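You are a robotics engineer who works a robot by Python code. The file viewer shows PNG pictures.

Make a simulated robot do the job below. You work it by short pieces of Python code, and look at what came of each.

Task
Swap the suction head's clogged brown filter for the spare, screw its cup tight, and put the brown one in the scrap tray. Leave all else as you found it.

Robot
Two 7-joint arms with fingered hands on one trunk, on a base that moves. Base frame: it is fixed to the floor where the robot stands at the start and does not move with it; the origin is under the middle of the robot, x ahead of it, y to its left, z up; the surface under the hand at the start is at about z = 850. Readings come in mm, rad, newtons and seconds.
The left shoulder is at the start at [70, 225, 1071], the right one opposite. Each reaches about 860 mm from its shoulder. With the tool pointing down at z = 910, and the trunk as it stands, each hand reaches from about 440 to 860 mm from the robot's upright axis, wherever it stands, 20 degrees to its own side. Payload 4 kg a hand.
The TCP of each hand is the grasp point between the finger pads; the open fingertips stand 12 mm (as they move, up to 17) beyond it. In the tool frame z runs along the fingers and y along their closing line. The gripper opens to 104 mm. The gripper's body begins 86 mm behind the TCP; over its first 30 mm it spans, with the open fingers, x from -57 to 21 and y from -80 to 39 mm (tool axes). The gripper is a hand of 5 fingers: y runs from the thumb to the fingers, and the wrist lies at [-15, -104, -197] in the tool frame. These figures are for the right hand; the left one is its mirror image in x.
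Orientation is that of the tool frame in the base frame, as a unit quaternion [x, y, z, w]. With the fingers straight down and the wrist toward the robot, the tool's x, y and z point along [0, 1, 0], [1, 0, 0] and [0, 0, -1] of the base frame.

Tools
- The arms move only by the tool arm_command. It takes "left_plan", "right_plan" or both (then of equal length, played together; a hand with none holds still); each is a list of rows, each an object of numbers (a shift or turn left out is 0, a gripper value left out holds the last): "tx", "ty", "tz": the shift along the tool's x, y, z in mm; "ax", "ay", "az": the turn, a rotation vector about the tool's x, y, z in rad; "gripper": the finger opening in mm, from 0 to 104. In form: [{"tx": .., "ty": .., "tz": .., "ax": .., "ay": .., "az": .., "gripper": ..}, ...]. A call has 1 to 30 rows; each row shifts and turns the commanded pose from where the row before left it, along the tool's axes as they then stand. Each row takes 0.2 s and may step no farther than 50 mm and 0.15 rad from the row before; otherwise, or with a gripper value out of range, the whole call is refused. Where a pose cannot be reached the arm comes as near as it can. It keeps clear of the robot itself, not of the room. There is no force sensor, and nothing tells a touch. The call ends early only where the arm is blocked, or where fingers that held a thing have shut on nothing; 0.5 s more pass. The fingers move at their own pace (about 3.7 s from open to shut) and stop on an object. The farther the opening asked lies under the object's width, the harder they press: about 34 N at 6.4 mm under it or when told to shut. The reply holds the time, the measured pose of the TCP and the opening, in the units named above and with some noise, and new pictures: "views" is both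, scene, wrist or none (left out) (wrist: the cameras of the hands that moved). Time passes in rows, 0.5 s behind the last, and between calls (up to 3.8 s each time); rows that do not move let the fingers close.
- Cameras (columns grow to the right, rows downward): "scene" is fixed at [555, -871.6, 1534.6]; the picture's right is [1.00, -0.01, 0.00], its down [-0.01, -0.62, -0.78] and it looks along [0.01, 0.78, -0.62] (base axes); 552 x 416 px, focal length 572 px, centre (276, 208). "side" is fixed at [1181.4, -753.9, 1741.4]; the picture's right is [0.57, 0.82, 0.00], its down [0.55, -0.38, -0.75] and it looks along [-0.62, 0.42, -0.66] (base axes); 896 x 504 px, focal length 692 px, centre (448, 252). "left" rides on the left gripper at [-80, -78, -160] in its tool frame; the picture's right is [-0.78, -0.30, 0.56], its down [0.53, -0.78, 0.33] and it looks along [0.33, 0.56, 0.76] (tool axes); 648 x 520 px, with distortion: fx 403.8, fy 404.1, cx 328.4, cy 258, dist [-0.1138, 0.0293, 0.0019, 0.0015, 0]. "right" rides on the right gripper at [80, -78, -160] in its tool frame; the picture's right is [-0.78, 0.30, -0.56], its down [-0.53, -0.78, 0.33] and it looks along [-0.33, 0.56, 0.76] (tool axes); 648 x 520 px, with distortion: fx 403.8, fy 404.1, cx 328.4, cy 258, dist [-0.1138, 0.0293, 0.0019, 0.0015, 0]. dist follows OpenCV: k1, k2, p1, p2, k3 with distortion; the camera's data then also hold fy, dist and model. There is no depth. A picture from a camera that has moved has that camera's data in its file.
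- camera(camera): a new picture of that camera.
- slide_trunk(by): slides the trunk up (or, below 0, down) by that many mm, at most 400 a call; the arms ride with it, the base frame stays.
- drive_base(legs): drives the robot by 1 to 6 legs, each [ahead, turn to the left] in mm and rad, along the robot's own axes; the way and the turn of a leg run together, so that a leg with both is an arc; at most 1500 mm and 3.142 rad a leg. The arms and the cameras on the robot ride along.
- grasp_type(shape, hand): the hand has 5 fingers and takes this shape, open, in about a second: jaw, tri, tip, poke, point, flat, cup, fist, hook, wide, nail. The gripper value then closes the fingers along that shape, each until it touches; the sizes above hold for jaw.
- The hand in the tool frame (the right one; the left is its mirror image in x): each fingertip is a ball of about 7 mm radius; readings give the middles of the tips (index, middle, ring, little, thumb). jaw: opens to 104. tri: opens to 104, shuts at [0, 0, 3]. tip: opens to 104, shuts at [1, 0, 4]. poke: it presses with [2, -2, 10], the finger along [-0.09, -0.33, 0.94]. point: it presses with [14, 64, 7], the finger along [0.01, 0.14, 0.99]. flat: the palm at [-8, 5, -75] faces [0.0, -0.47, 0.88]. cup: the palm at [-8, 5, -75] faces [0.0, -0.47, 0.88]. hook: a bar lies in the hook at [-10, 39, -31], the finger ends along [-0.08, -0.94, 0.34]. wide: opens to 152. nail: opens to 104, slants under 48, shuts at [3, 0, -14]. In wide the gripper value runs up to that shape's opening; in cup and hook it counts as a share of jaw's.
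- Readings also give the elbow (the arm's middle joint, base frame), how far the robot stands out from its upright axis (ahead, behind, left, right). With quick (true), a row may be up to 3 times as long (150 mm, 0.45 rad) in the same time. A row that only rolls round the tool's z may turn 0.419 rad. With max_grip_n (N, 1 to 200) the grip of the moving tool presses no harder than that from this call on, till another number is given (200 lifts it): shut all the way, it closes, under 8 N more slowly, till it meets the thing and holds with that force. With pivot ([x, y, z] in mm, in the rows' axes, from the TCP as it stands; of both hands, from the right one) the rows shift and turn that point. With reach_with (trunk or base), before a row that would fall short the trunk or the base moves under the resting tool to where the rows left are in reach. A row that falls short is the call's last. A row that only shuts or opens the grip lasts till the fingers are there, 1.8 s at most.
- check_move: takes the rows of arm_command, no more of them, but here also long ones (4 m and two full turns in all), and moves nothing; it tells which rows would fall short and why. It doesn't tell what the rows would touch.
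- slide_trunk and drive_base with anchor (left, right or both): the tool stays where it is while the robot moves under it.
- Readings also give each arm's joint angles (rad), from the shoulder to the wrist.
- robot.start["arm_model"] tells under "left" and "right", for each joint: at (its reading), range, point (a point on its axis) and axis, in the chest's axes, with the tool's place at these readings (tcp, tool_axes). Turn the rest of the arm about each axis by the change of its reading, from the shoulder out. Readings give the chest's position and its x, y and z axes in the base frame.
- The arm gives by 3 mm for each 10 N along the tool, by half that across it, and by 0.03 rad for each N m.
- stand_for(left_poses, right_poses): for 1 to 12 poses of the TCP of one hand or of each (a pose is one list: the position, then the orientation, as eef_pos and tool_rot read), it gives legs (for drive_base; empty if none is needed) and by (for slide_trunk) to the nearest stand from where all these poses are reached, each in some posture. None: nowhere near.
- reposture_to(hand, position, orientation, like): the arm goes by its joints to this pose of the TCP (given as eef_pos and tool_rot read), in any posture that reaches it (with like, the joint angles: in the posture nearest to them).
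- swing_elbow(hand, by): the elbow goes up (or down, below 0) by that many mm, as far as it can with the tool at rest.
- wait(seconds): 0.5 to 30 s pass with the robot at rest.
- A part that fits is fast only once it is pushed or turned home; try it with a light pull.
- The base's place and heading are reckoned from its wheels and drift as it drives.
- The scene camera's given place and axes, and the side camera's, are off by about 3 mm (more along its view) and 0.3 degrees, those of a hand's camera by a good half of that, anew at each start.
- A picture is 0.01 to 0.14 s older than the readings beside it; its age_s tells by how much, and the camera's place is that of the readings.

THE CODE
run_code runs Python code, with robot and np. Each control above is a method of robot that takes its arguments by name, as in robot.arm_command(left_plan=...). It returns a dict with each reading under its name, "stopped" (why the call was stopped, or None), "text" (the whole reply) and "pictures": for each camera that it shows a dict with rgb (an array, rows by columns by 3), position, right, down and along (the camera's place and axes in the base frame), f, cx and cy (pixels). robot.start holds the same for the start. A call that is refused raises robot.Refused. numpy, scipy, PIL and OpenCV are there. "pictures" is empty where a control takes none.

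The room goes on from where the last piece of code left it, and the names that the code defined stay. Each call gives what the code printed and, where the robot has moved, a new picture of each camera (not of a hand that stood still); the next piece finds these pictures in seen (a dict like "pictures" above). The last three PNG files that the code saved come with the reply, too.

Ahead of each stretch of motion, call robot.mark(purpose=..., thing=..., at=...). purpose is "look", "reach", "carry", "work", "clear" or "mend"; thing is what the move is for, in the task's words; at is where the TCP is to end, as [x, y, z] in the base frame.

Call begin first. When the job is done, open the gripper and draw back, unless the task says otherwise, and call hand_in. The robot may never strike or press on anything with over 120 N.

Request:
begin()

```text
The code runs in /workdir/runs/start0.
time: 0.0
left_eef_pos: [372.1, -35.6, 1149.7]
left_tool_rot: [0.707, 0.707, 0.0, 0.0]
left_width: 103.5
left_shape: jaw
left_fingertips: [[-6.5, 58.1, 3.2], [12.4, 58.6, 3.5], [27.8, 60.0, 0.6], [41.9, 57.2, -18.9], [-0.1, -59.2, 1.8]]
left_joint angles: [2.176, 0.199, -1.208, 1.847, 1.632, -1.923, 1.653]
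left_elbow: [334.0, 270.2, 1262.4]
right_eef_pos: [383.4, -443.5, 1091.5]
right_tool_rot: [0.707, 0.707, 0.001, 0.0]
right_width: 103.7
right_shape: jaw
right_fingertips: [[6.1, 58.1, 2.9], [-10.6, 59.6, 3.7], [-27.6, 59.1, -0.2], [-43.4, 56.9, -19.4], [-0.2, -59.4, 1.9]]
right_joint angles: [0.969, 1.749, -0.29, 1.993, -1.401, 1.536, -2.775]
right_elbow: [37.1, -551.0, 1116.8]
trunk travel left (down, up): [-566.0, 374.0]
robot x, y, heading: [-1.2, -1.2, -0.0]
stands out: [459.0, 270.0, 335.0, 620.0]
chest position: [0.4, -0.6, 1071.1]
chest axes: [[1.0, 0.0, -0.0001], [0.0, 1.0, 0.0002], [0.0001, -0.0002, 1.0]]
at 0 s; pictures: scene, right, left, side
```

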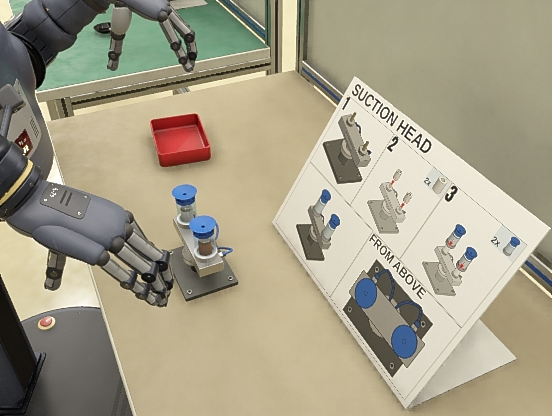

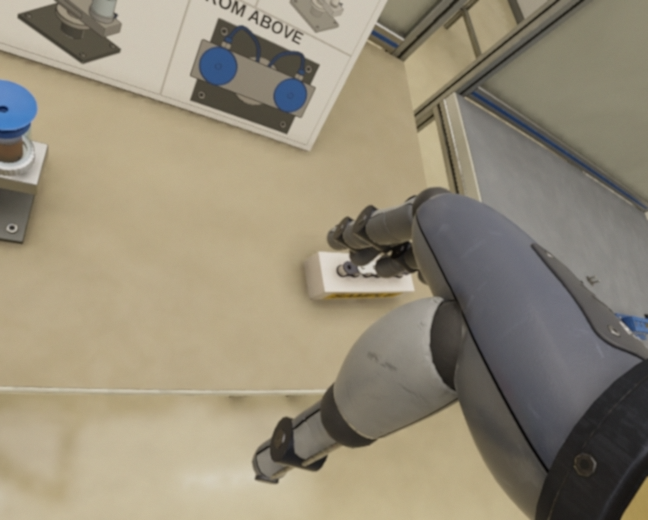

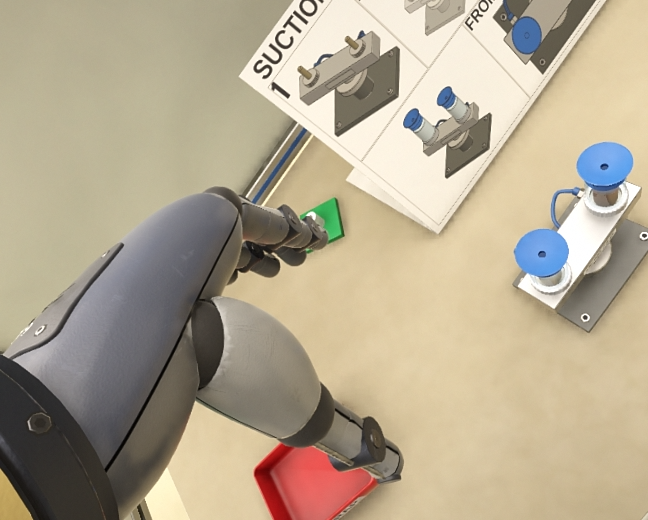

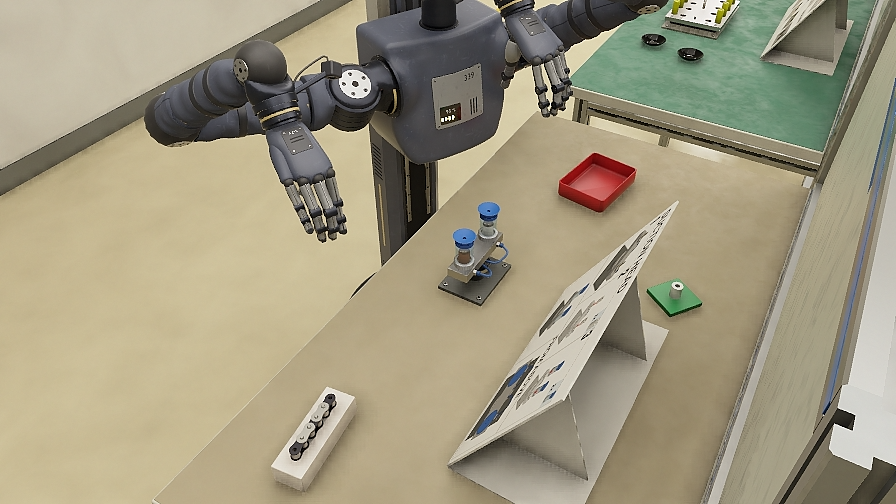

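```python
from PIL import Image
import cv2, json
S=robot.start
print(S.keys())
print(S['text'])
print(S['arm_model'])
P=S['pictures']
for k,v in P.items():
    print(k,{a:b for a,b in v.items() if a!='rgb'})
def crop(pic,box,s,name):
    im=Image.fromarray(np.asarray(pic['rgb']).astype(np.uint8)).crop(box)
    im=im.resize((im.width*s,im.height*s),Image.BICUBIC); im.save(name)
crop(P['scene'],(150,170,260,310),7,'a.png')
crop(P['scene'],(270,70,552,416),3,'b.png')
crop(P['left'],(490,120,648,340),5,'c.png')
```

```text
dict_keys(['stopped', 'text', 'time', 'left_eef_pos', 'left_tool_rot', 'left_width', 'left_shape', 'left_fingertips', 'left_joint angles', 'left_elbow', 'right_eef_pos', 'right_tool_rot', 'right_width', 'right_shape', 'right_fingertips', 'right_joint angles', 'right_elbow', 'trunk travel left (down, up)', 'robot x, y, heading', 'stands out', 'chest position', 'chest axes', 'pictures', 'arm_model'])
time: 0.0
left_eef_pos: [372.1, -35.6, 1149.7]
left_tool_rot: [0.707, 0.707, 0.0, 0.0]
left_width: 103.5
left_shape: jaw
left_fingertips: [[-6.5, 58.1, 3.2], [12.4, 58.6, 3.5], [27.8, 60.0, 0.6], [41.9, 57.2, -18.9], [-0.1, -59.2, 1.8]]
left_joint angles: [2.176, 0.199, -1.208, 1.847, 1.632, -1.923, 1.653]
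left_elbow: [334.0, 270.2, 1262.4]
right_eef_pos: [383.4, -443.5, 1091.5]
right_tool_rot: [0.707, 0.707, 0.001, 0.0]
right_width: 103.7
right_shape: jaw
right_fingertips: [[6.1, 58.1, 2.9], [-10.6, 59.6, 3.7], [-27.6, 59.1, -0.2], [-43.4, 56.9, -19.4], [-0.2, -59.4, 1.9]]
right_joint angles: [0.969, 1.749, -0.29, 1.993, -1.401, 1.536, -2.775]
right_elbow: [37.1, -551.0, 1116.8]
trunk travel left (down, up): [-566.0, 374.0]
robot x, y, heading: [-1.2, -1.2, -0.0]
stands out: [459.0, 270.0, 335.0, 620.0]
chest position: [0.4, -0.6, 1071.1]
chest axes: [[1.0, 0.0, -0.0001], [0.0, 1.0, 0.0002], [0.0001, -0.0002, 1.0]]
{'left': {'at': [2.17573, 0.19879, -1.20794, 1.84726, 1.63118, -1.92248, 1.65283], 'range': [[-1.15192, 2.96706], [-0.40143, 2.56563], [-2.56563, 2.56563], [0.03491, 2.51327], [-2.86234, 2.86234], [-2.00713, 2.00713], [-3.00197, 3.00197]], 'point': [[69.9, 155.2, 0.0], [69.9, 225.2, 0.0], [149.7, 244.8, 55.2], [334.9, 272.1, 192.0], [323.5, 178.1, 227.7], [267.0, -19.1, 276.1], [300.1, -19.2, 232.2]], 'axis': [[0.0, -1.0, 0.0002], [-0.5689, 0.0002, 0.8224], [-0.8062, -0.1976, -0.5576], [0.5895, -0.348, -0.7289], [0.2682, 0.9356, -0.2298], [-0.7961, 0.081, -0.5997], [-0.6017, 0.0004, 0.7988]], 'slides': [False, False, False, False, False, False, False], 'tcp': [371.4, -34.3, 78.9], 'tool_axes': [[-0.0005, 1.0, -0.0009], [1.0, 0.0005, -0.0002], [-0.0002, -0.0009, -1.0]]}, 'right': {'at': [0.96796, 1.74899, -0.29007, 1.99386, -1.40167, 1.53519, -2.77507], 'range': [[-1.15192, 2.96706], [-0.40143, 2.56563], [-2.56563, 2.56563], [0.03491, 2.51327], [-2.86234, 2.86234], [-2.00713, 2.00713], [-3.00197, 3.00197]], 'point': [[69.9, -154.8, 0.1], [69.9, -224.8, 0.1], [55.4, -322.2, 10.1], [37.2, -550.6, 45.9], [117.0, -533.4, 105.8], [278.6, -458.0, 218.1], [311.7, -458.0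, 174.2]], 'axis': [[0.0, -1.0, 0.0002], [-0.5668, -0.0002, -0.8238], [-0.146, -0.9842, 0.1006], [-0.6148, 0.1699, 0.7702], [0.7667, 0.358, 0.533], [-0.286, 0.9336, -0.2157], [0.6018, -0.0002, -0.7987]], 'slides': [False, False, False, False, False, False, False], 'tcp': [383.0, -443.0, 20.9], 'tool_axes': [[0.0003, 1.0, -0.0001], [1.0, -0.0003, -0.0001], [-0.0001, -0.0001, -1.0]]}}
scene {'position': array([ 555. , -871.6, 1534.6]), 'right': array([ 0.9999, -0.0101,  0.    ]), 'down': array([-0.0063, -0.6238, -0.7815]), 'along': array([ 0.0079,  0.7815, -0.6239]), 'f': 571.5, 'cx': 276.0, 'cy': 208.0, 'age_s': 0.066}
right {'position': array([ 306.5, -363. , 1251.1]), 'right': array([ 0.2956, -0.7759,  0.5573]), 'down': array([-0.7766, -0.5349, -0.3328]), 'along': array([ 0.5563, -0.3345, -0.7606]), 'f': 403.8, 'cx': 328.4, 'cy': 258.0, 'fy': 404.1, 'dist': array([-0.1138,  0.0293,  0.0019,  0.0015,  0.    ]), 'model': 'radial', 'age_s': 0.03}
left {'position': array([ 293.6, -114.3, 1310. ]), 'right': array([-0.2953, -0.7759, -0.5575]), 'down': array([-0.777 ,  0.5346, -0.3324]), 'along': array([ 0.5559,  0.335 , -0.7608]), 'f': 403.8, 'cx': 328.4, 'cy': 258.0, 'fy': 404.1, 'dist': array([-0.1138,  0.0293,  0.0019,  0.0015,  0.    ]), 'model': 'radial', 'age_s': 0.024}
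side {'position': array([1181.4, -753.9, 1741.4]), 'right': array([0.5675, 0.8234, 0.    ]), 'down': array([ 0.5458, -0.3762, -0.7487]), 'along': array([-0.6165,  0.4249, -0.6629]), 'f': 692.4, 'cx': 448.0, 'cy': 252.0, 'age_s': 0.076}
at 0 s; pictures: a.png, b.png, c.png
```

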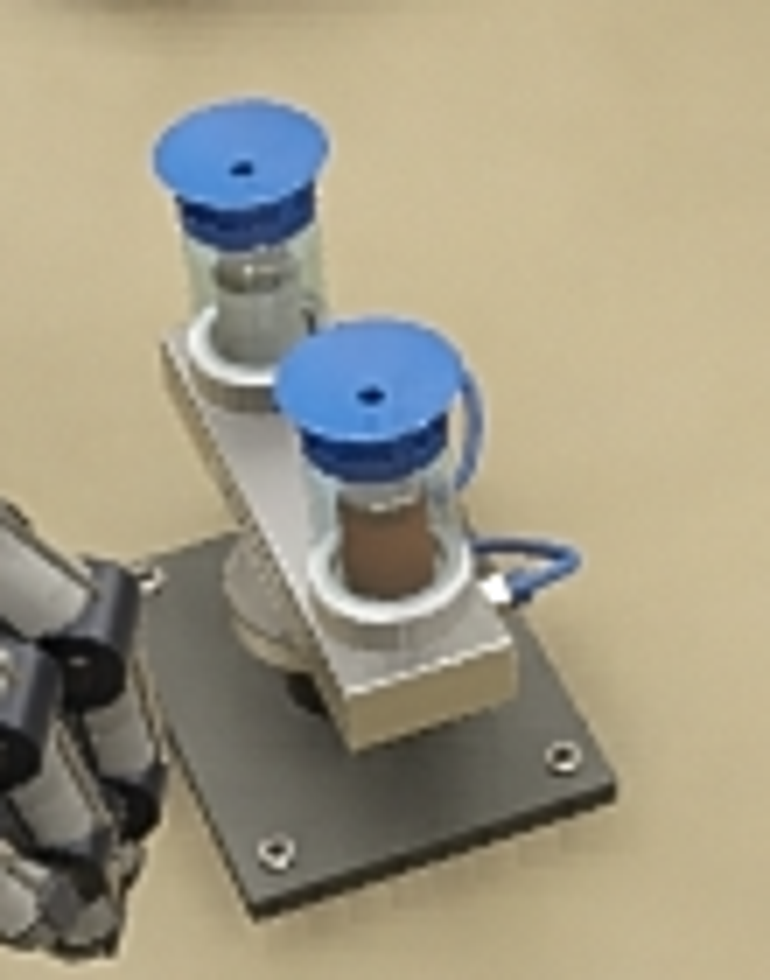

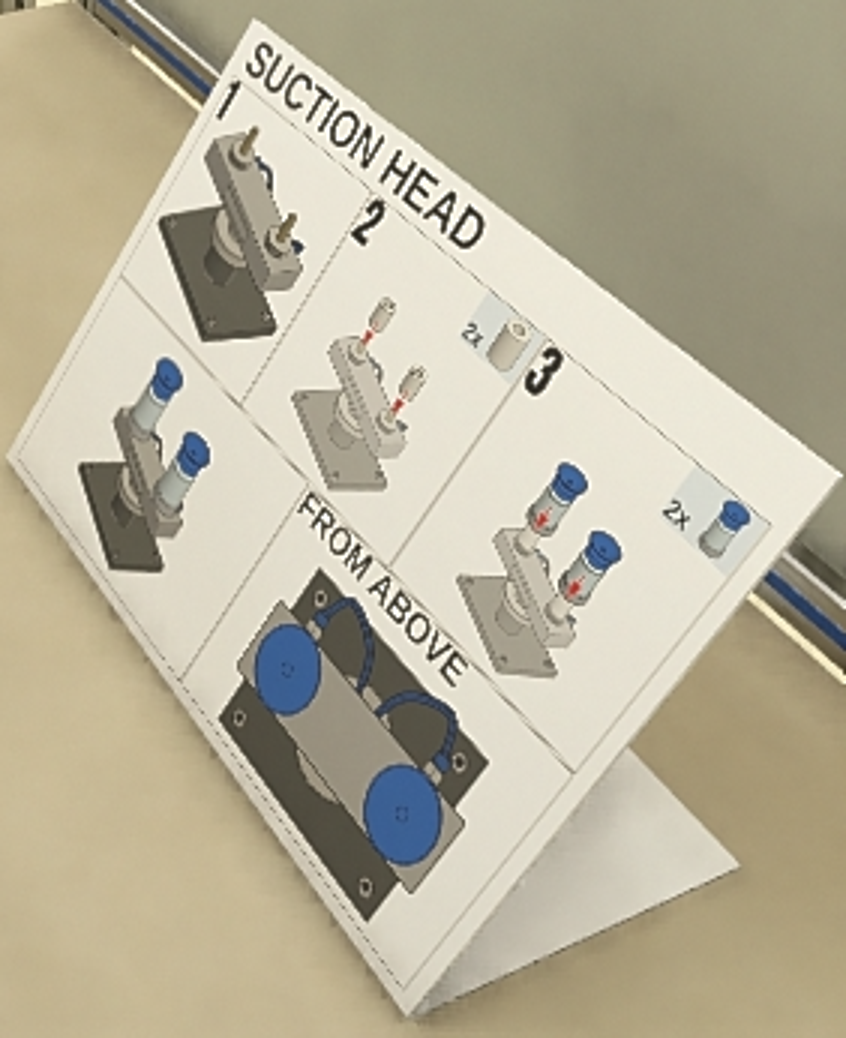

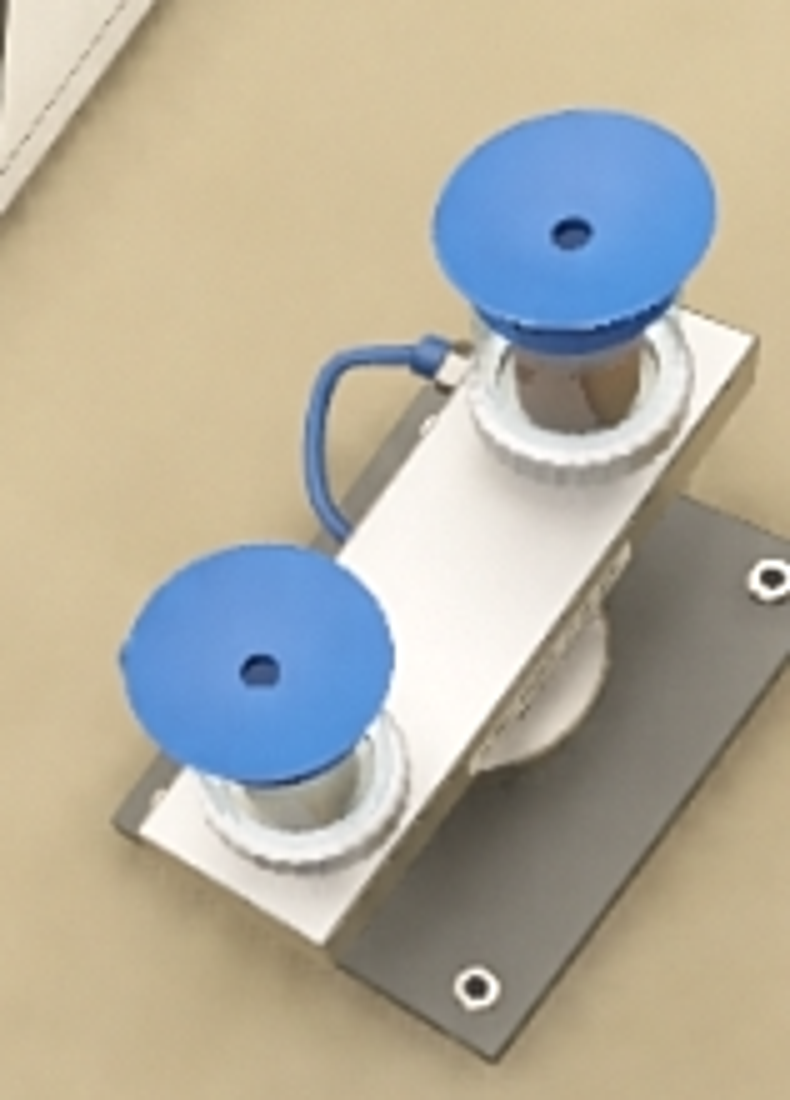

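```python
crop(P['side'],(430,190,520,315),8,'a.png')
crop(P['side'],(635,260,715,325),10,'b.png')
crop(P['right'],(0,60,100,260),5,'c.png')
```

```text
at 0 s; pictures: a.png, b.png, c.png
```

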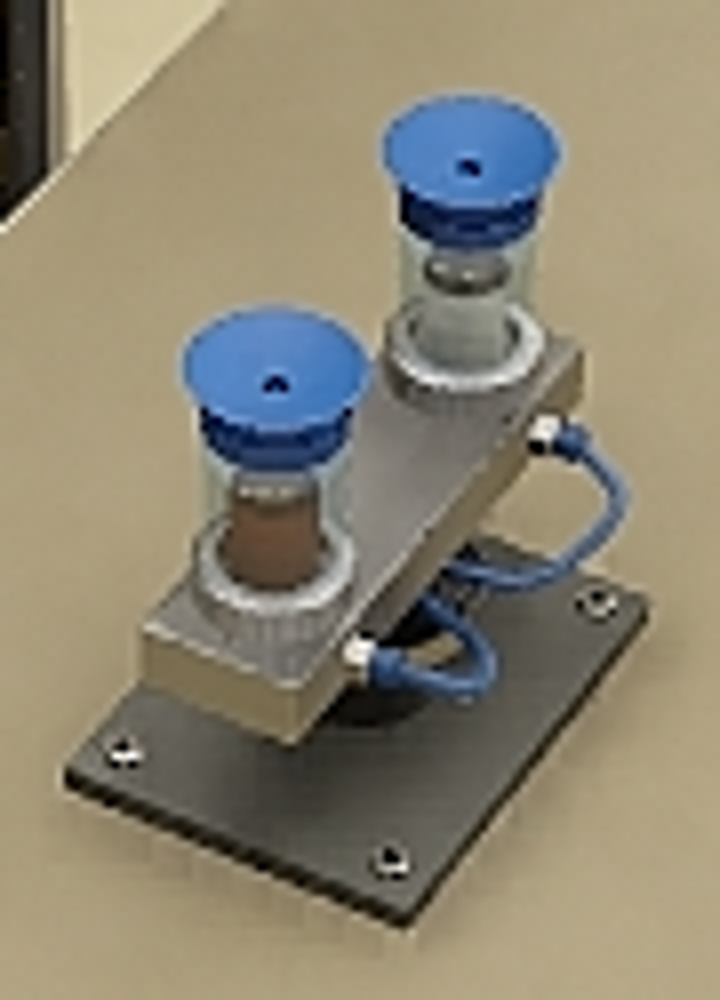

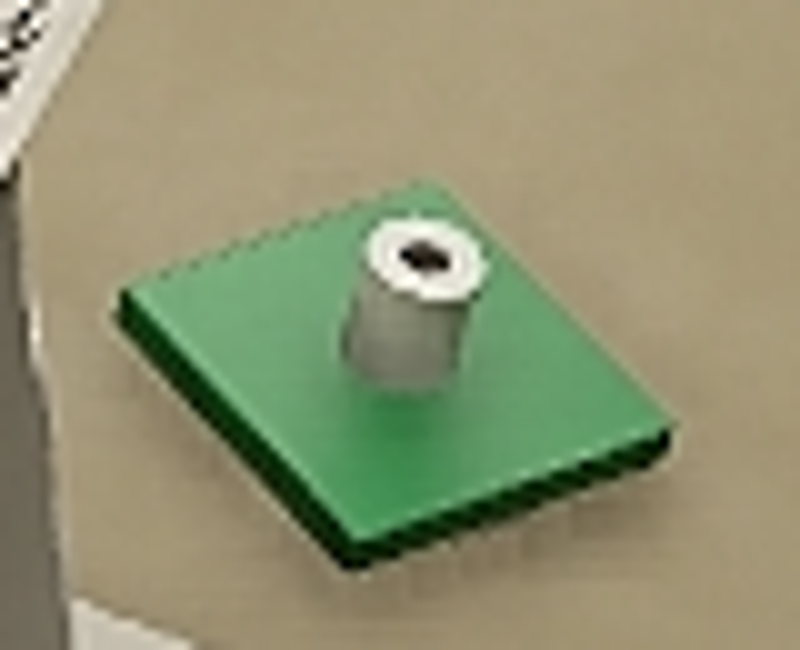

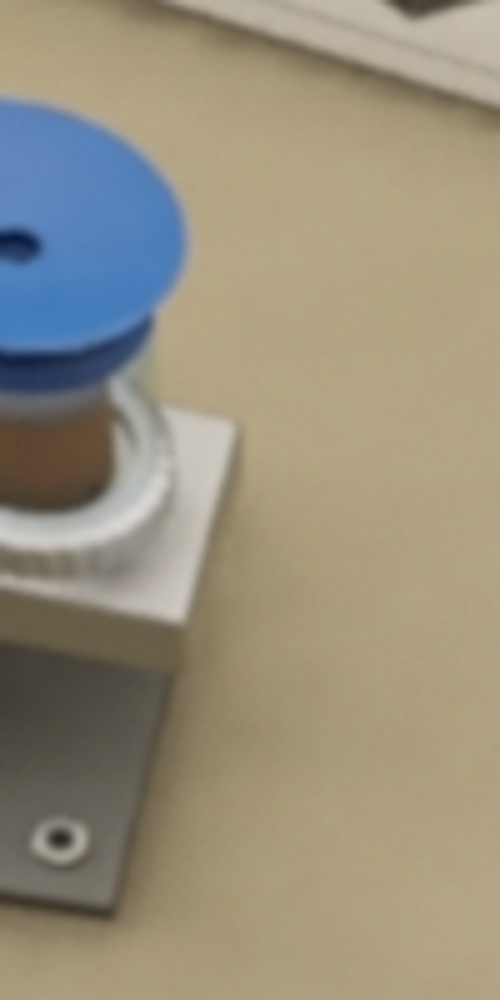

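```python
from scipy.spatial.transform import Rotation as Rot
from scipy.optimize import least_squares
np.set_printoptions(precision=2,suppress=True,linewidth=160)
def proj(c,X):
    X=np.asarray(X,float); d=X-c['position']
    x=d@c['right']/(d@c['along']); y=d@c['down']/(d@c['along'])
    if 'dist' in c:
        k1,k2,p1,p2,k3=c['dist']; r2=x*x+y*y; k=1+k1*r2+k2*r2**2+k3*r2**3
        x,y=x*k+2*p1*x*y+p2*(r2+2*x*x), y*k+p1*(r2+2*y*y)+2*p2*x*y
    return np.stack([c['cx']+c['f']*x,c['cy']+c.get('fy',c['f'])*y],-1)
def ray(c,uv):
    x=(uv[0]-c['cx'])/c['f']; y=(uv[1]-c['cy'])/c.get('fy',c['f'])
    if 'dist' in c:
        k1,k2,p1,p2,k3=c['dist']; x0,y0=x,y
        for i in range(30):
            r2=x*x+y*y; k=1+k1*r2+k2*r2**2+k3*r2**3
            x,y=(x0-(2*p1*x*y+p2*(r2+2*x*x)))/k,(y0-(p1*(r2+2*y*y)+2*p2*x*y))/k
    d=c['along']+x*c['right']+y*c['down']; return d/np.linalg.norm(d)
def onz(c,uv,z):
    d=ray(c,uv); return c['position']+d*(z-c['position'][2])/d[2]
def tri(obs):
    A=np.zeros((3,3));b=np.zeros(3)
    for c,uv in obs:
        d=ray(c,uv);M=np.eye(3)-np.outer(d,d);A+=M;b+=M@c['position']
    X=np.linalg.solve(A,b)
    r=least_squares(lambda X:np.concatenate([proj(c,X)-uv for c,uv in obs]),X)
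    return r.x,r.fun
sc=lambda X,Y:(P['scene'],(150+X/7,170+Y/7))
lf=lambda X,Y:(P['left'],(490+X/5,120+Y/5))
sd=lambda X,Y:(P['side'],(430+X/8,190+Y/8))
rt=lambda X,Y:(P['right'],(0+X/5,60+Y/5))
print('brown hole',tri([sc(371,396),lf(572,233),sd(276,384),rt(17,246)]))
print('other hole',tri([sc(242,169),lf(259,671),sd(469,168)]))
print('brown rim ctr',tri([sc(370,381),lf(575,218),sd(277,364)]))
print('other rim ctr',tri([sc(241,153),lf(259,662),sd(471,150)]))
print('screw near right',tri([sc(276,851),lf(771,579),sd(124,749),rt(60,839)]))
print('screw far right',tri([sc(563,755),sd(391,859)]))
print('screw near left',tri([sc(146,577),lf(476,987)]))
print('bar corner near right',tri([sc(348,695),lf(757,340),sd(142,628),rt(186,622)]))
print('bar corner far right',tri([sc(513,642),sd(296,686),rt(237,424)]))
print('plate corner near right',tri([sc(255,905),sd(64,770),rt(113,905)]))
for n,uv in dict(top=(635+42.5,260+25.8),bot=(635+40.2,260+35.2)).items():
    for z in (855,860,875,880,885): print(n,z,onz(P['side'],uv,z))
crop(P['left'],(280,180,360,265),9,'a.png')
crop(P['side'],(545,140,650,225),8,'b.png')
crop(P['scene'],(140,100,225,175),9,'c.png')
```

```text
brown hole (array([ 455.89, -223.46,  977.73]), array([ 2.23,  2.53,  0.77, -0.36, -1.8 ,  0.03, -1.39, -1.14]))
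other hole (array([ 418.82, -142.84,  980.19]), array([ 1.72,  1.06, -0.2 ,  0.34, -1.14, -1.73]))
brown rim ctr (array([ 454.57, -222.13,  984.57]), array([ 1.21,  0.61, -0.46,  0.28, -1.68, -1.24]))
other rim ctr (array([ 418.52, -143.11,  984.84]), array([ 1.37,  1.13, -0.47,  0.23, -1.52, -1.58]))
screw near right (array([ 426.94, -243.4 ,  859.59]), array([ 2.27,  2.02,  0.5 , -0.48, -1.77, -0.81, -1.58, -0.73]))
screw far right (array([ 487.24, -206.8 ,  854.39]), array([ 0.46,  1.21,  0.49, -1.33]))
screw near left (array([ 383.84, -151.68,  864.79]), array([ 1.01, -0.39,  0.44,  0.37]))
bar corner near right (array([ 448.41, -252.66,  917.97]), array([ 1.96,  2.26,  0.38, -0.92, -1.61, -0.56, -1.79, -0.63]))
bar corner far right (array([ 482.59, -237.17,  919.23]), array([ 1.48,  1.94, -2.26, -0.72, -0.9 , -1.02]))
plate corner near right (array([ 422.46, -257.2 ,  857.83]), array([ 1.61,  1.58, -1.89, -1.16, -0.81, -0.63]))
top 855 [672.26 107.16 855.  ]
top 860 [675.13 102.31 860.  ]
top 875 [683.75  87.74 875.  ]
top 880 [686.62  82.88 880.  ]
top 885 [689.49  78.02 885.  ]
bot 855 [686.46  85.03 855.  ]
bot 860 [689.25  80.3  860.  ]
bot 875 [697.62  66.11 875.  ]
bot 880 [700.42  61.37 880.  ]
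bot 885 [703.21  56.64 885.  ]
at 0 s; pictures: a.png, b.png, c.png
```

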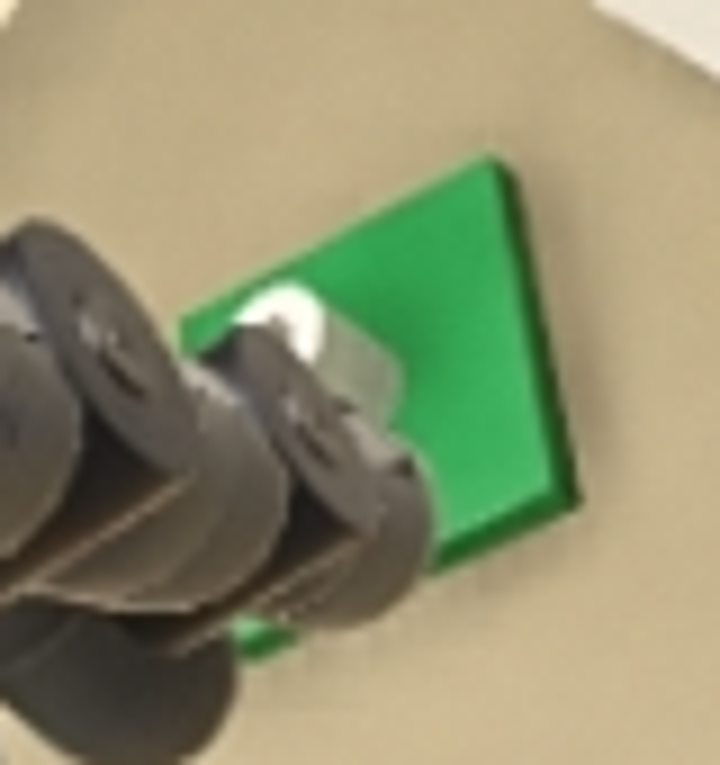

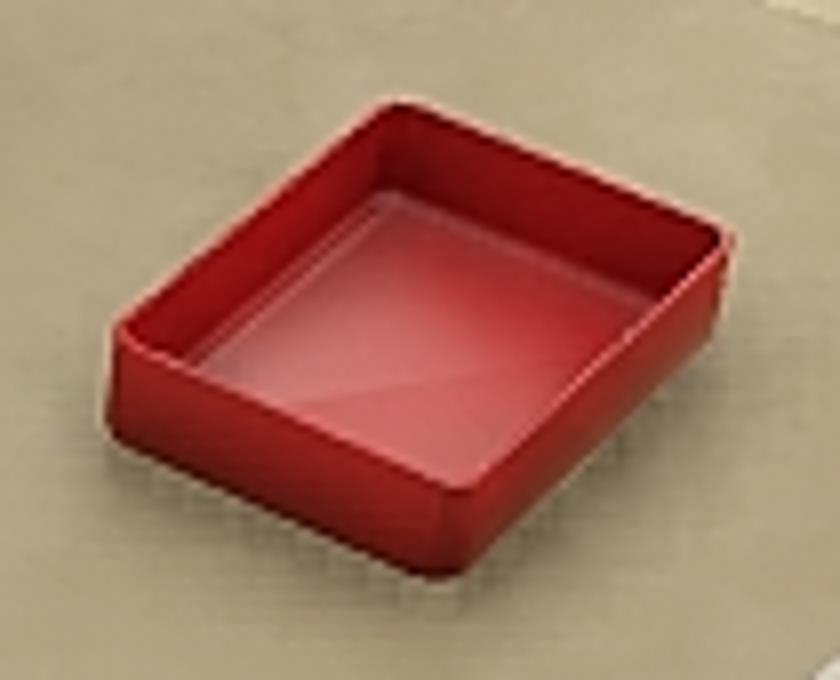

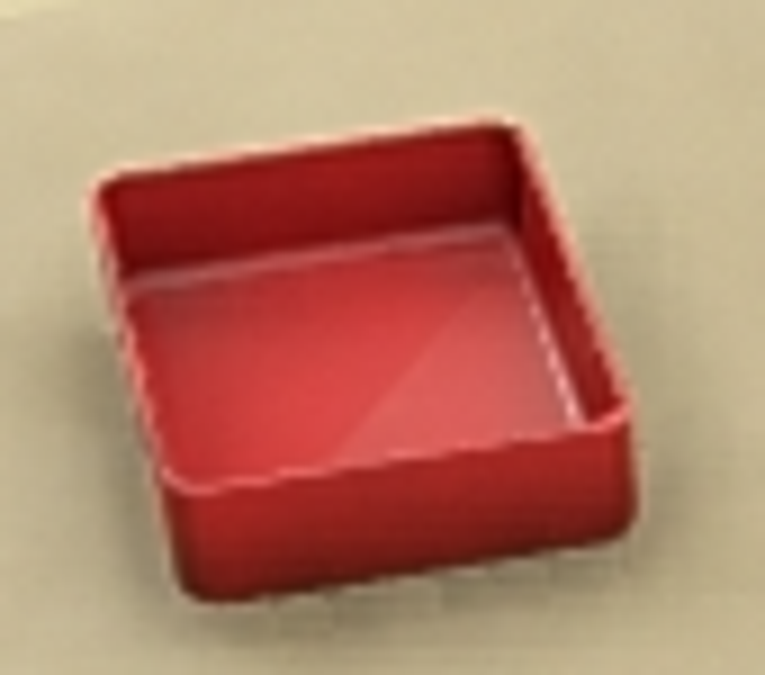

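```python
def U(x0,y0,s): return lambda X,Y:(x0+X/s,y0+Y/s)
a=U(150,170,7); l=U(490,120,5); d=U(430,190,8); r=U(0,60,5)
l2=U(280,180,9); d2=U(635,260,10); d3=U(545,140,8); a3=U(140,100,9)
OBS={
'bhole':[('scene',a(371,396)),('left',l(572,233)),('side',d(276,384)),('right',r(17,246))],
'ohole':[('scene',a(242,169)),('left',l(259,671)),('side',d(469,168))],
'brim':[('scene',a(370,381)),('left',l(575,218)),('side',d(277,364))],
'orim':[('scene',a(241,153)),('left',l(259,662)),('side',d(471,150))],
's1':[('scene',a(276,851)),('left',l(771,579)),('side',d(124,749)),('right',r(60,839))],
's2':[('scene',a(563,755)),('side',d(391,859))],
's3':[('scene',a(146,577)),('left',l(476,987))],
'c1':[('scene',a(348,695)),('left',l(757,340)),('side',d(142,628)),('right',r(186,622))],
'c2':[('scene',a(513,642)),('side',d(296,686)),('right',r(237,424))],
'c3':[('scene',a(162,340)),('left',l(323,944))],
'p1':[('scene',a(255,905)),('side',d(64,770)),('right',r(113,905))],
'spare':[('left',l2(279,326)),('side',d2(425,258))],
'pad1':[('left',l2(494,153)),('side',d2(358,540))],
'pad2':[('left',l2(560,487)),('side',d2(124,287))],
'pad3':[('left',l2(180,320)),('side',d2(677,422))],
'sign_tl':[('scene',(354,76)),('left',(239,76)),('side',(678,201))],
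'sign_bl':[('scene',(272,223)),('left',(438,234))],
'sign_br':[('scene',(406,409)),('right',(309,151)),('side',(448,465))],
'sign_tr':[('scene',(551.5,228)),('side',(566,399))],
't1':[('scene',a3(170,490)),('side',d3(112,332))],
't2':[('scene',a3(630,418)),('side',d3(458,492))],
't3':[('scene',a3(515,117)),('side',d3(738,233))],
't4':[('scene',a3(90,180)),('side',d3(398,92))],
}
def adj(c,p):
    c=dict(c); M=np.array([c['right'],c['down'],c['along']]).T
    M2=M@Rot.from_rotvec(p[3:]).as_matrix()
    c['position']=c['position']+M@p[:3]; c['right'],c['down'],c['along']=M2.T
    return c
cams=['scene','side','left','right']
sig={'scene':[3,3,5]+[.005]*3,'side':[3,3,5]+[.005]*3,'left':[1.7,1.7,2.5]+[.003]*3,'right':[1.7,1.7,2.5]+[.003]*3}
PICS={k:(k,P[k]) for k in cams}
def bundle(extra=None):
    names=list(OBS)
    X0=np.array([tri([(PICS[c][1],np.array(uv)) for c,uv in OBS[n]])[0] for n in names])
    def f(v):
        ps={k:v[6*i:6*i+6] for i,k in enumerate(cams)}
        C={k:adj(p,ps[c]) for k,(c,p) in PICS.items()}
        X=v[24:].reshape(-1,3)
        res=[ps[k]/sig[k] for k in cams]
        for n,x in zip(names,X):
            for c,uv in OBS[n]: res.append((proj(C[c],x)-uv)/0.5)
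        if extra: res.append(extra(dict(zip(names,X))))
        return np.concatenate(res)
    rr=least_squares(f,np.r_[np.zeros(24),X0.ravel()],loss='soft_l1',x_scale='jac')
    CAL={k:rr.x[6*i:6*i+6] for i,k in enumerate(cams)}
    return CAL,dict(zip(names,rr.x[24:].reshape(-1,3))),rr
CAL,PT,rr=bundle()
for k in CAL: print(k,CAL[k][:3],np.degrees(CAL[k][3:]))
for k in PT: print(k,PT[k],[np.round(proj(adj(PICS[c][1],CAL[PICS[c][0]]),PT[k])-uv,1).tolist() for c,uv in OBS[k]])
```

```text
scene [ 0.2  -0.41  2.39] [-0.28  0.22 -0.09]
side [-2.44  1.47 -1.31] [0.05 0.   0.08]
left [0.12 0.02 0.28] [-0.08 -0.03 -0.11]
right [-0.15 -0.37 -1.31] [ 0.03 -0.02 -0.  ]
bhole [ 456.33 -222.68  977.03] [[0.1, -0.0], [0.2, 0.1], [0.1, 0.1], [0.0, -0.1]]
ohole [ 420.11 -143.2   977.06] [[0.1, 0.0], [0.1, 0.0], [0.3, -0.1]]
brim [ 456.13 -222.96  981.9 ] [[-0.2, -0.2], [-0.1, -0.0], [-0.2, 0.4]]
orim [ 419.8  -143.48  981.73] [[-0.2, 0.1], [-0.1, -0.1], [-0.1, 0.0]]
s1 [ 427.54 -242.93  857.79] [[0.2, 0.1], [0.0, 0.1], [-0.0, -0.2], [0.0, -0.0]]
s2 [ 491.22 -213.84  858.18] [[0.1, 0.2], [0.1, -0.2]]
s3 [ 385.82 -151.96  858.03] [[-0.0, 0.0], [-0.0, -0.0]]
c1 [ 449.11 -252.19  916.57] [[-0.1, 0.2], [-0.1, -0.4], [0.2, -0.1], [-0.2, 0.2]]
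c2 [ 483.68 -235.95  916.85] [[-0.2, 0.0], [0.1, 0.1], [0.0, -0.1]]
c3 [ 393.17 -130.03  915.36] [[-0.0, 0.0], [-0.0, -0.0]]
p1 [ 423.26 -255.92  854.34] [[-0.2, 0.0], [0.3, -0.0], [0.1, 0.0]]
spare [688.05  77.14 882.67] [[-0.1, 0.0], [-0.1, 0.1]]
pad1 [714.5   38.7  856.57] [[0.0, -0.0], [0.0, -0.0]]
pad2 [646.66  51.97 855.96] [[-0.2, 0.0], [-0.2, 0.1]]
pad3 [727.38 106.62 857.14] [[-0.1, 0.0], [-0.1, 0.1]]
sign_tl [ 696.51   -5.32 1113.69] [[0.8, 0.2], [0.1, 0.1], [-0.1, -0.8]]
sign_bl [560.58 -67.44 851.91] [[0.3, -0.3], [0.2, 0.1]]
sign_br [ 734.61 -449.72  852.76] [[-0.1, -0.3], [-0.0, -0.0], [-0.2, 0.3]]
sign_tr [ 872.68 -386.33 1113.37] [[-0.1, -0.2], [-0.1, 0.2]]
t1 [328.69 116.85 881.06] [[-0.0, -0.0], [-0.0, 0.0]]
t2 [431.99 142.49 882.58] [[0.1, 0.4], [0.1, -0.4]]
t3 [391.35 286.01 881.82] [[0.0, 0.0], [0.0, -0.0]]
t4 [287.32 259.84 879.86] [[-0.1, -0.3], [-0.0, 0.3]]
at 0 s; pictures: none, as the robot has not moved
```

```python
from PIL import ImageDraw
def C(name,pic=None):
    return adj(pic if pic is not None else P[name],CAL[name])
def circ(c,r,n=72,R=None):
    t=np.linspace(0,2*np.pi,n); Q=np.stack([r*np.cos(t),r*np.sin(t),0*t],1)
    if R is not None: Q=Q@R.T
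    return np.array(c)+Q
def over(cam,box,s,curves,name=None,cols=None):
    im=Image.fromarray(np.asarray(cam['rgb']).astype(np.uint8)).crop(box)
    im=im.resize((im.width*s,im.height*s),Image.BICUBIC); D=ImageDraw.Draw(im)
    for i,cv in enumerate(curves):
        uv=(proj(cam,np.atleast_2d(cv))-box[:2])*s
        col=(cols or ['red','lime','yellow','magenta','cyan','orange','white'])[i%7 if not cols else i]
        for p in uv: D.ellipse([p[0]-1,p[1]-1,p[0]+1,p[1]+1],fill=col)
    if name: im.save(name)
    return im
def avgpic(name,n=6):
    ps=[robot.camera(camera=name)['pictures'][name] for i in range(n)]
    p=dict(ps[0]); p['rgb']=np.mean([np.asarray(q['rgb'],float) for q in ps],0)
    for k in ('position','right','down','along'): p[k]=np.mean([q[k] for q in ps],0)
    return p
bx,by=456.2,-222.8
cv=[circ([bx,by,982],21),circ([bx,by,970],17),circ([bx,by,962],17),circ([bx,by,927],20),circ([bx,by,917],20),circ([bx,by,950],10)]
over(C('scene'),(180,205,230,275),14,cv,'a.png')
over(C('left'),(565,130,648,230),10,cv,'b.png')
over(C('right'),(0,70,60,190),8,cv,'c.png')
```

```text
at 0 s; pictures: a.png, b.png, c.png
```

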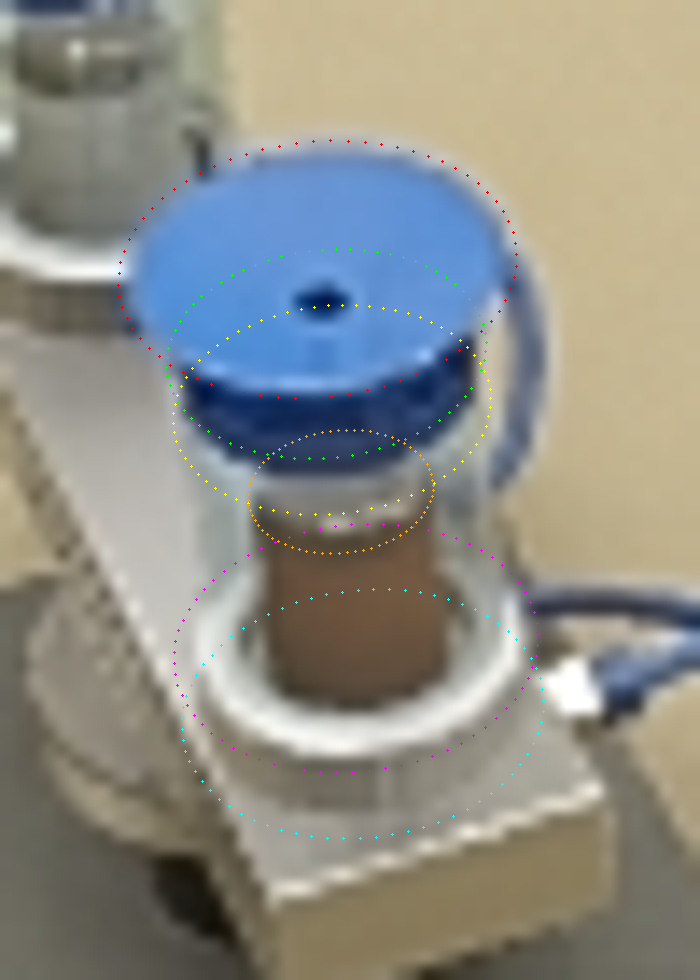

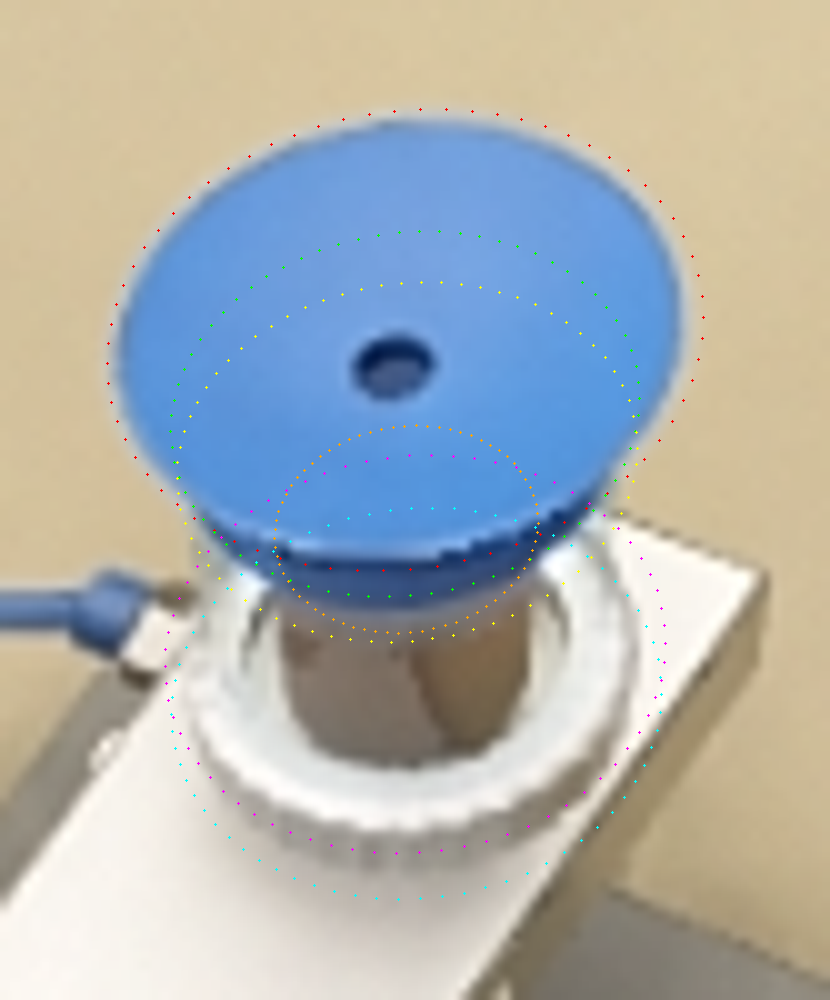

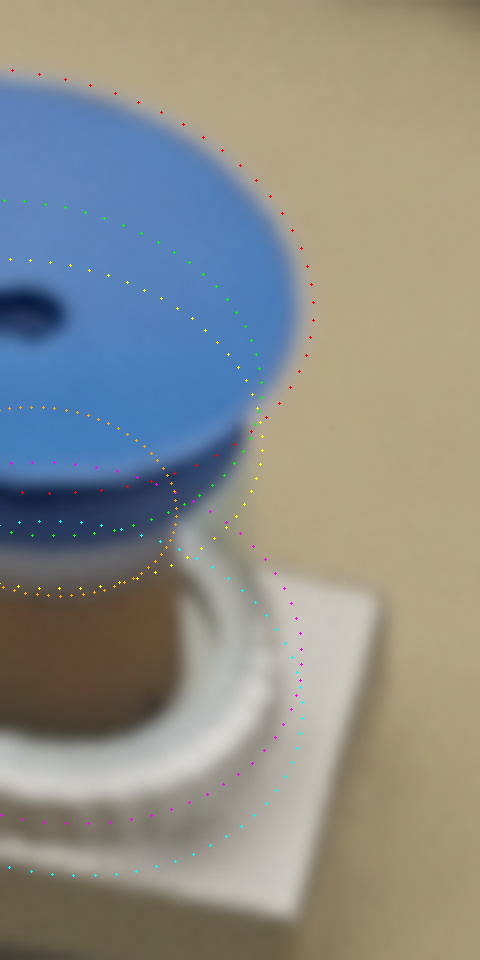

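```python
pl=avgpic('left',5)
crop(pl,(285,15,410,145),7,'a.png')
crop(pl,(240,430,410,520),6,'b.png')
R0=np.array([[0,1,0],[1,0,0],[0,0,-1.]])
def Ry(deg): return Rot.from_euler('z',deg,degrees=True).as_matrix()@R0
AM=S['arm_model']
def fk(h,q,chest=np.array([0.4,-0.6,1071.1]),full=False):
    m=AM[h]; R=np.eye(3); t=np.zeros(3); pts=[]
    for i in range(7):
        p=np.array(m['point'][i]); ax=np.array(m['axis'][i]); ax=ax/np.linalg.norm(ax)
        pts.append(R@p+t+chest)
        Ri=Rot.from_rotvec(ax*(q[i]-m['at'][i])).as_matrix()
        t=R@(p-Ri@p)+t; R=R@Ri
    pos=R@np.array(m['tcp'])+t+chest; Rt=R@np.array(m['tool_axes']).T
    return (pos,Rt,pts) if full else (pos,Rt)
def row(p0,Ra,p1,Rb,g=None):
    t=Ra.T@(np.array(p1)-p0); w=Rot.from_matrix(Ra.T@Rb).as_rotvec()
    r=dict(tx=t[0],ty=t[1],tz=t[2],ax=w[0],ay=w[1],az=w[2]); r={k:float(v) for k,v in r.items()}
    if g is not None: r['gripper']=float(g)
    return r
def pose(res,h): return np.array(res[h+'_eef_pos'],float),Rot.from_quat(res[h+'_tool_rot']).as_matrix()
p0,Ra=pose(S,'right')
for sgn in (1,-1):
    rows=[row(p0,Ra,[bx,by,1040],Ry(0)),dict(tz=84)]+[dict(az=-sgn*np.radians(15))]*24
    r=robot.check_move(right_plan=rows); print(sgn,r['text'])
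```

```text
1 right hand would fall short: row 6, 7, 8, 9, 10, 11, 12, 13, 14, 15, 16, 17 (row 6: joint 7 at its end (1 is at the shoulder); short by 2.0 mm and 0.262 rad; another posture of the arm reaches the last pose; with reach_with the robot looks for a place from which the rows are in reach)
right fingertips at the last pose, as now bent (base frame): [[514.0, -217.0, 953.0], [515.0, -234.0, 952.0], [515.0, -251.0, 956.0], [513.0, -266.0, 975.0], [397.0, -223.0, 954.0]]
-1 right hand would fall short: row 23, 24, 25, 26 (row 23: joint 3, 7 at its end (1 is at the shoulder); short by 1.0 mm and 0.07 rad; another posture of the arm reaches the last pose; with reach_with the robot looks for a place from which the rows are in reach)
right fingertips at the last pose, as now bent (base frame): [[514.0, -217.0, 953.0], [515.0, -234.0, 952.0], [515.0, -251.0, 956.0], [513.0, -266.0, 975.0], [397.0, -223.0, 954.0]]
at 0 s; pictures: scene, side, a.png, b.png
```

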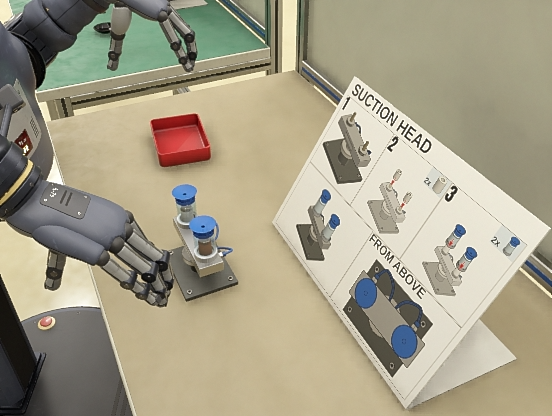

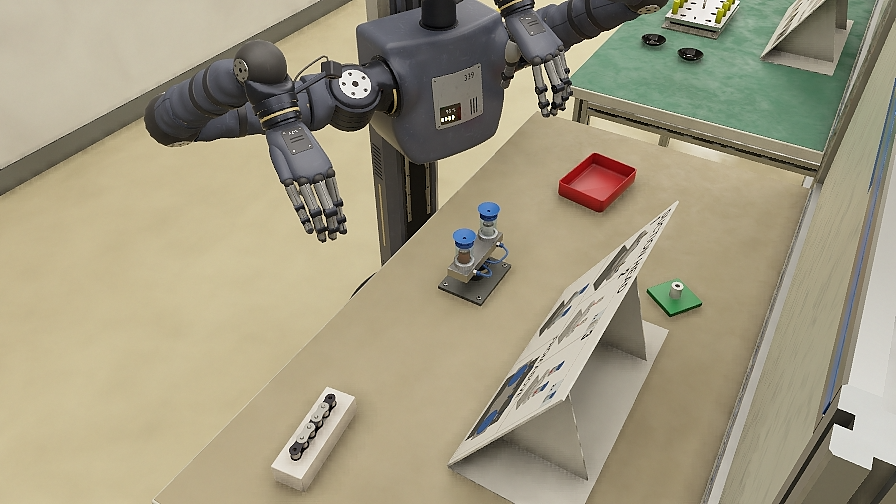

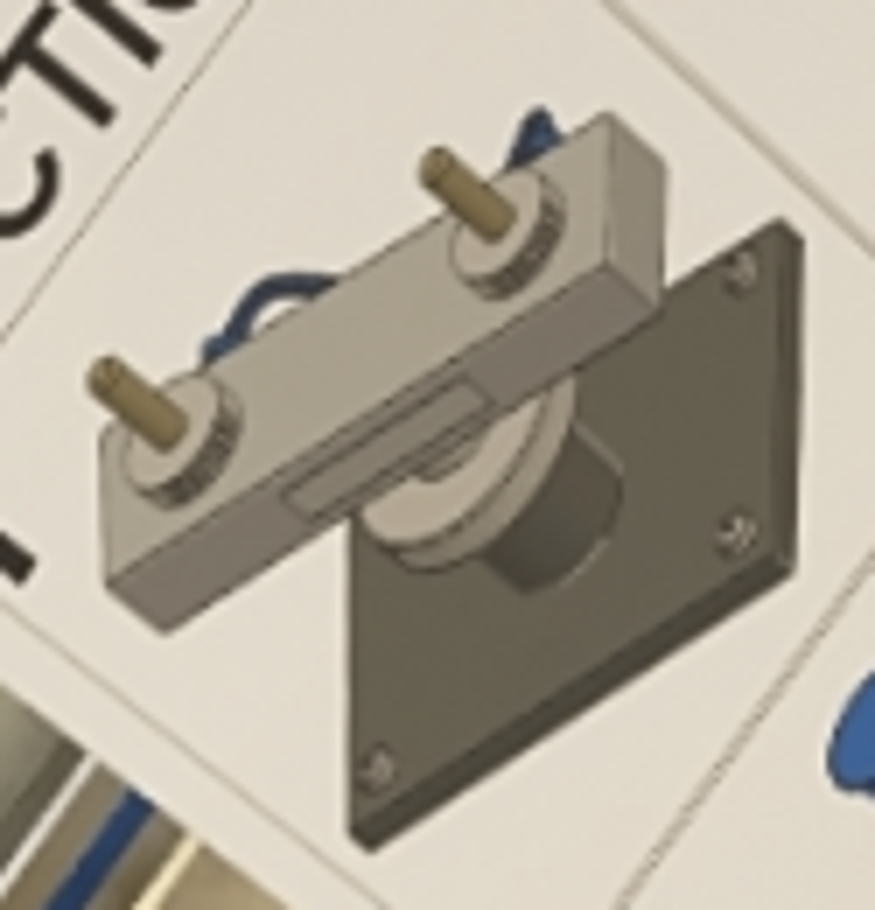

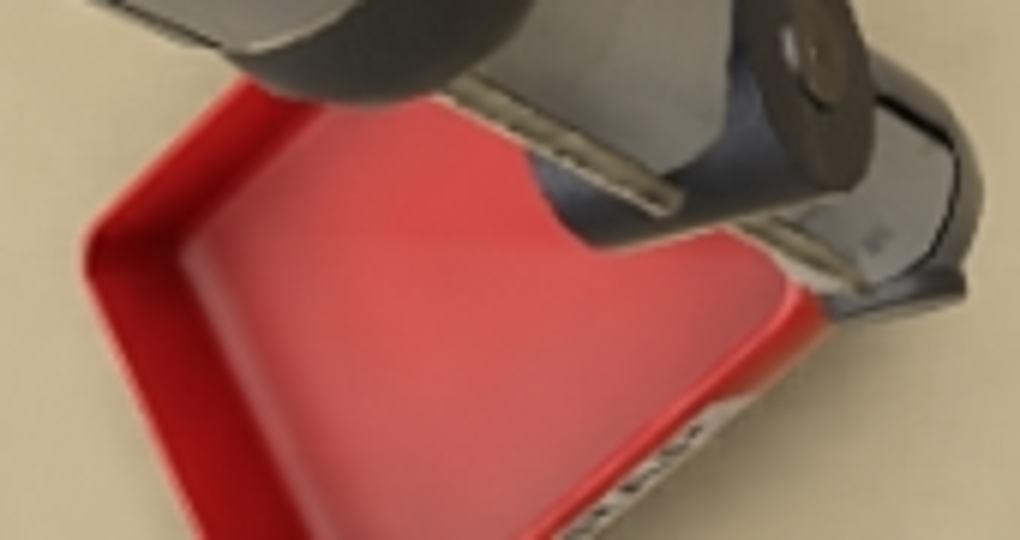

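```python
r=robot.camera(camera='right'); print(r['text'])
print([robot.camera(camera='right')['pictures']['right']['position'] for i in range(4)])
from scipy.spatial.transform import Slerp
CMD={'left':(np.array(S['left_eef_pos'],float),R0.copy()),'right':(np.array(S['right_eef_pos'],float),R0.copy())}
def yaw(R): return np.degrees(np.arctan2(R[1,1],R[0,1]))
def rows_of(h,poses,start=None):
    p,R=start or CMD[h]; out=[]
    for q in poses:
        out.append(row(p,R,q[0],q[1],q[2] if len(q)>2 else None)); p,R=np.array(q[0],float),q[1]
    return out
def show(r,hs=('left','right')):
    print('t',r['time'],'stopped',r['stopped'],'chest',r['chest position'])
    for h in hs:
        p,R=pose(r,h); e=Rot.from_matrix(R@CMD[h][1].T).as_rotvec()
        print(h,p,'yaw %.1f'%yaw(R),'err',p-CMD[h][0],np.degrees(e),'w',r[h+'_width'],'q',r[h+'_joint angles'],'elbow',r[h+'_elbow'])
        print('   tips',r[h+'_fingertips'])
LOG=[]
def go(left=None,right=None,**kw):
    args={}
    if left: args['left_plan']=rows_of('left',left)
    if right: args['right_plan']=rows_of('right',right)
    r=robot.arm_command(**args,**kw)
    for h,ps in (('left',left),('right',right)):
        if ps: CMD[h]=(np.array(ps[-1][0],float),ps[-1][1])
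    LOG.append(r); show(r,[h for h,ps in (('left',left),('right',right)) if ps])
    if r['stopped']: print(r['text'])
    return r
def chk(left=None,right=None):
    args={}
    if left: args['left_plan']=rows_of('left',left)
    if right: args['right_plan']=rows_of('right',right)
    print(robot.check_move(**args)['text'])
def ease(n,a=0.2):
    t=(np.arange(n)+.5)/n; v=np.minimum(1,np.minimum(t,1-t)/a+0.15); s=np.cumsum(v); return s/s[-1]
def bez(ctrl,s):
    c=np.array(ctrl,float)
    while len(c)>1: c=c[:-1]*(1-s)+c[1:]*s
    return c[0]
def path(ctrl,y0,y1,n,g=None,a=0.2):
    return [(bez(ctrl,s),Ry(y0+(y1-y0)*s),g) for s in ease(n,a)]
for yl in (-25,-45):
    chk(left=[([380,50,1120],Ry(yl)),([bx,by,1030],Ry(yl)),([bx,by,945],Ry(yl)),([bx,by,1030],Ry(yl)),([360,201,1000],Ry(yl)),([360,201,875],Ry(yl)),([360,201,960],Ry(yl)),([688,90,950],Ry(yl)),([688,77,875],Ry(yl))])
rp=path([CMD['right'][0],[430,-300,1090],[bx,by,1070],[bx,by,1010]],0,-155,24,60,a=0.15)
lp=path([CMD['left'][0],[380,50,1120]],0,-30,12,50); lp+= [lp[-1]]*12
chk(left=lp,right=rp)
print(max(abs(x['az']) for x in rows_of('right',rp)))
```

```text
taken
[array([ 306.5, -363. , 1251.1]), array([ 306.5, -363. , 1251.1]), array([ 306.5, -363. , 1251.1]), array([ 306.5, -363. , 1251.1])]
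left hand would fall short: row 6, 7 (row 6: joint 4 at its end (1 is at the shoulder); short by 115.0 mm and 0.0 rad; another posture of the arm reaches the last pose; with reach_with the robot looks for a place from which the rows are in reach)
left fingertips at the last pose, as now bent (base frame): [[737.0, 48.0, 872.0], [745.0, 63.0, 871.0], [754.0, 78.0, 875.0], [757.0, 93.0, 894.0], [634.0, 103.0, 873.0]]
every row is in reach
left fingertips at the last pose, as now bent (base frame): [[724.0, 33.0, 872.0], [737.0, 44.0, 871.0], [749.0, 55.0, 875.0], [758.0, 68.0, 894.0], [646.0, 120.0, 873.0]]
every row is in reach
left fingertips at the last pose, as now bent (base frame): [[427.0, 17.0, 1117.0], [436.0, 31.0, 1116.0], [445.0, 46.0, 1120.0], [450.0, 60.0, 1139.0], [328.0, 81.0, 1118.0]]
right fingertips at the last pose, as now bent (base frame): [[406.0, -252.0, 1007.0], [398.0, -238.0, 1006.0], [391.0, -222.0, 1010.0], [386.0, -208.0, 1029.0], [509.0, -198.0, 1008.0]]
0.12641403460706613
at 0 s; pictures: scene, side
```

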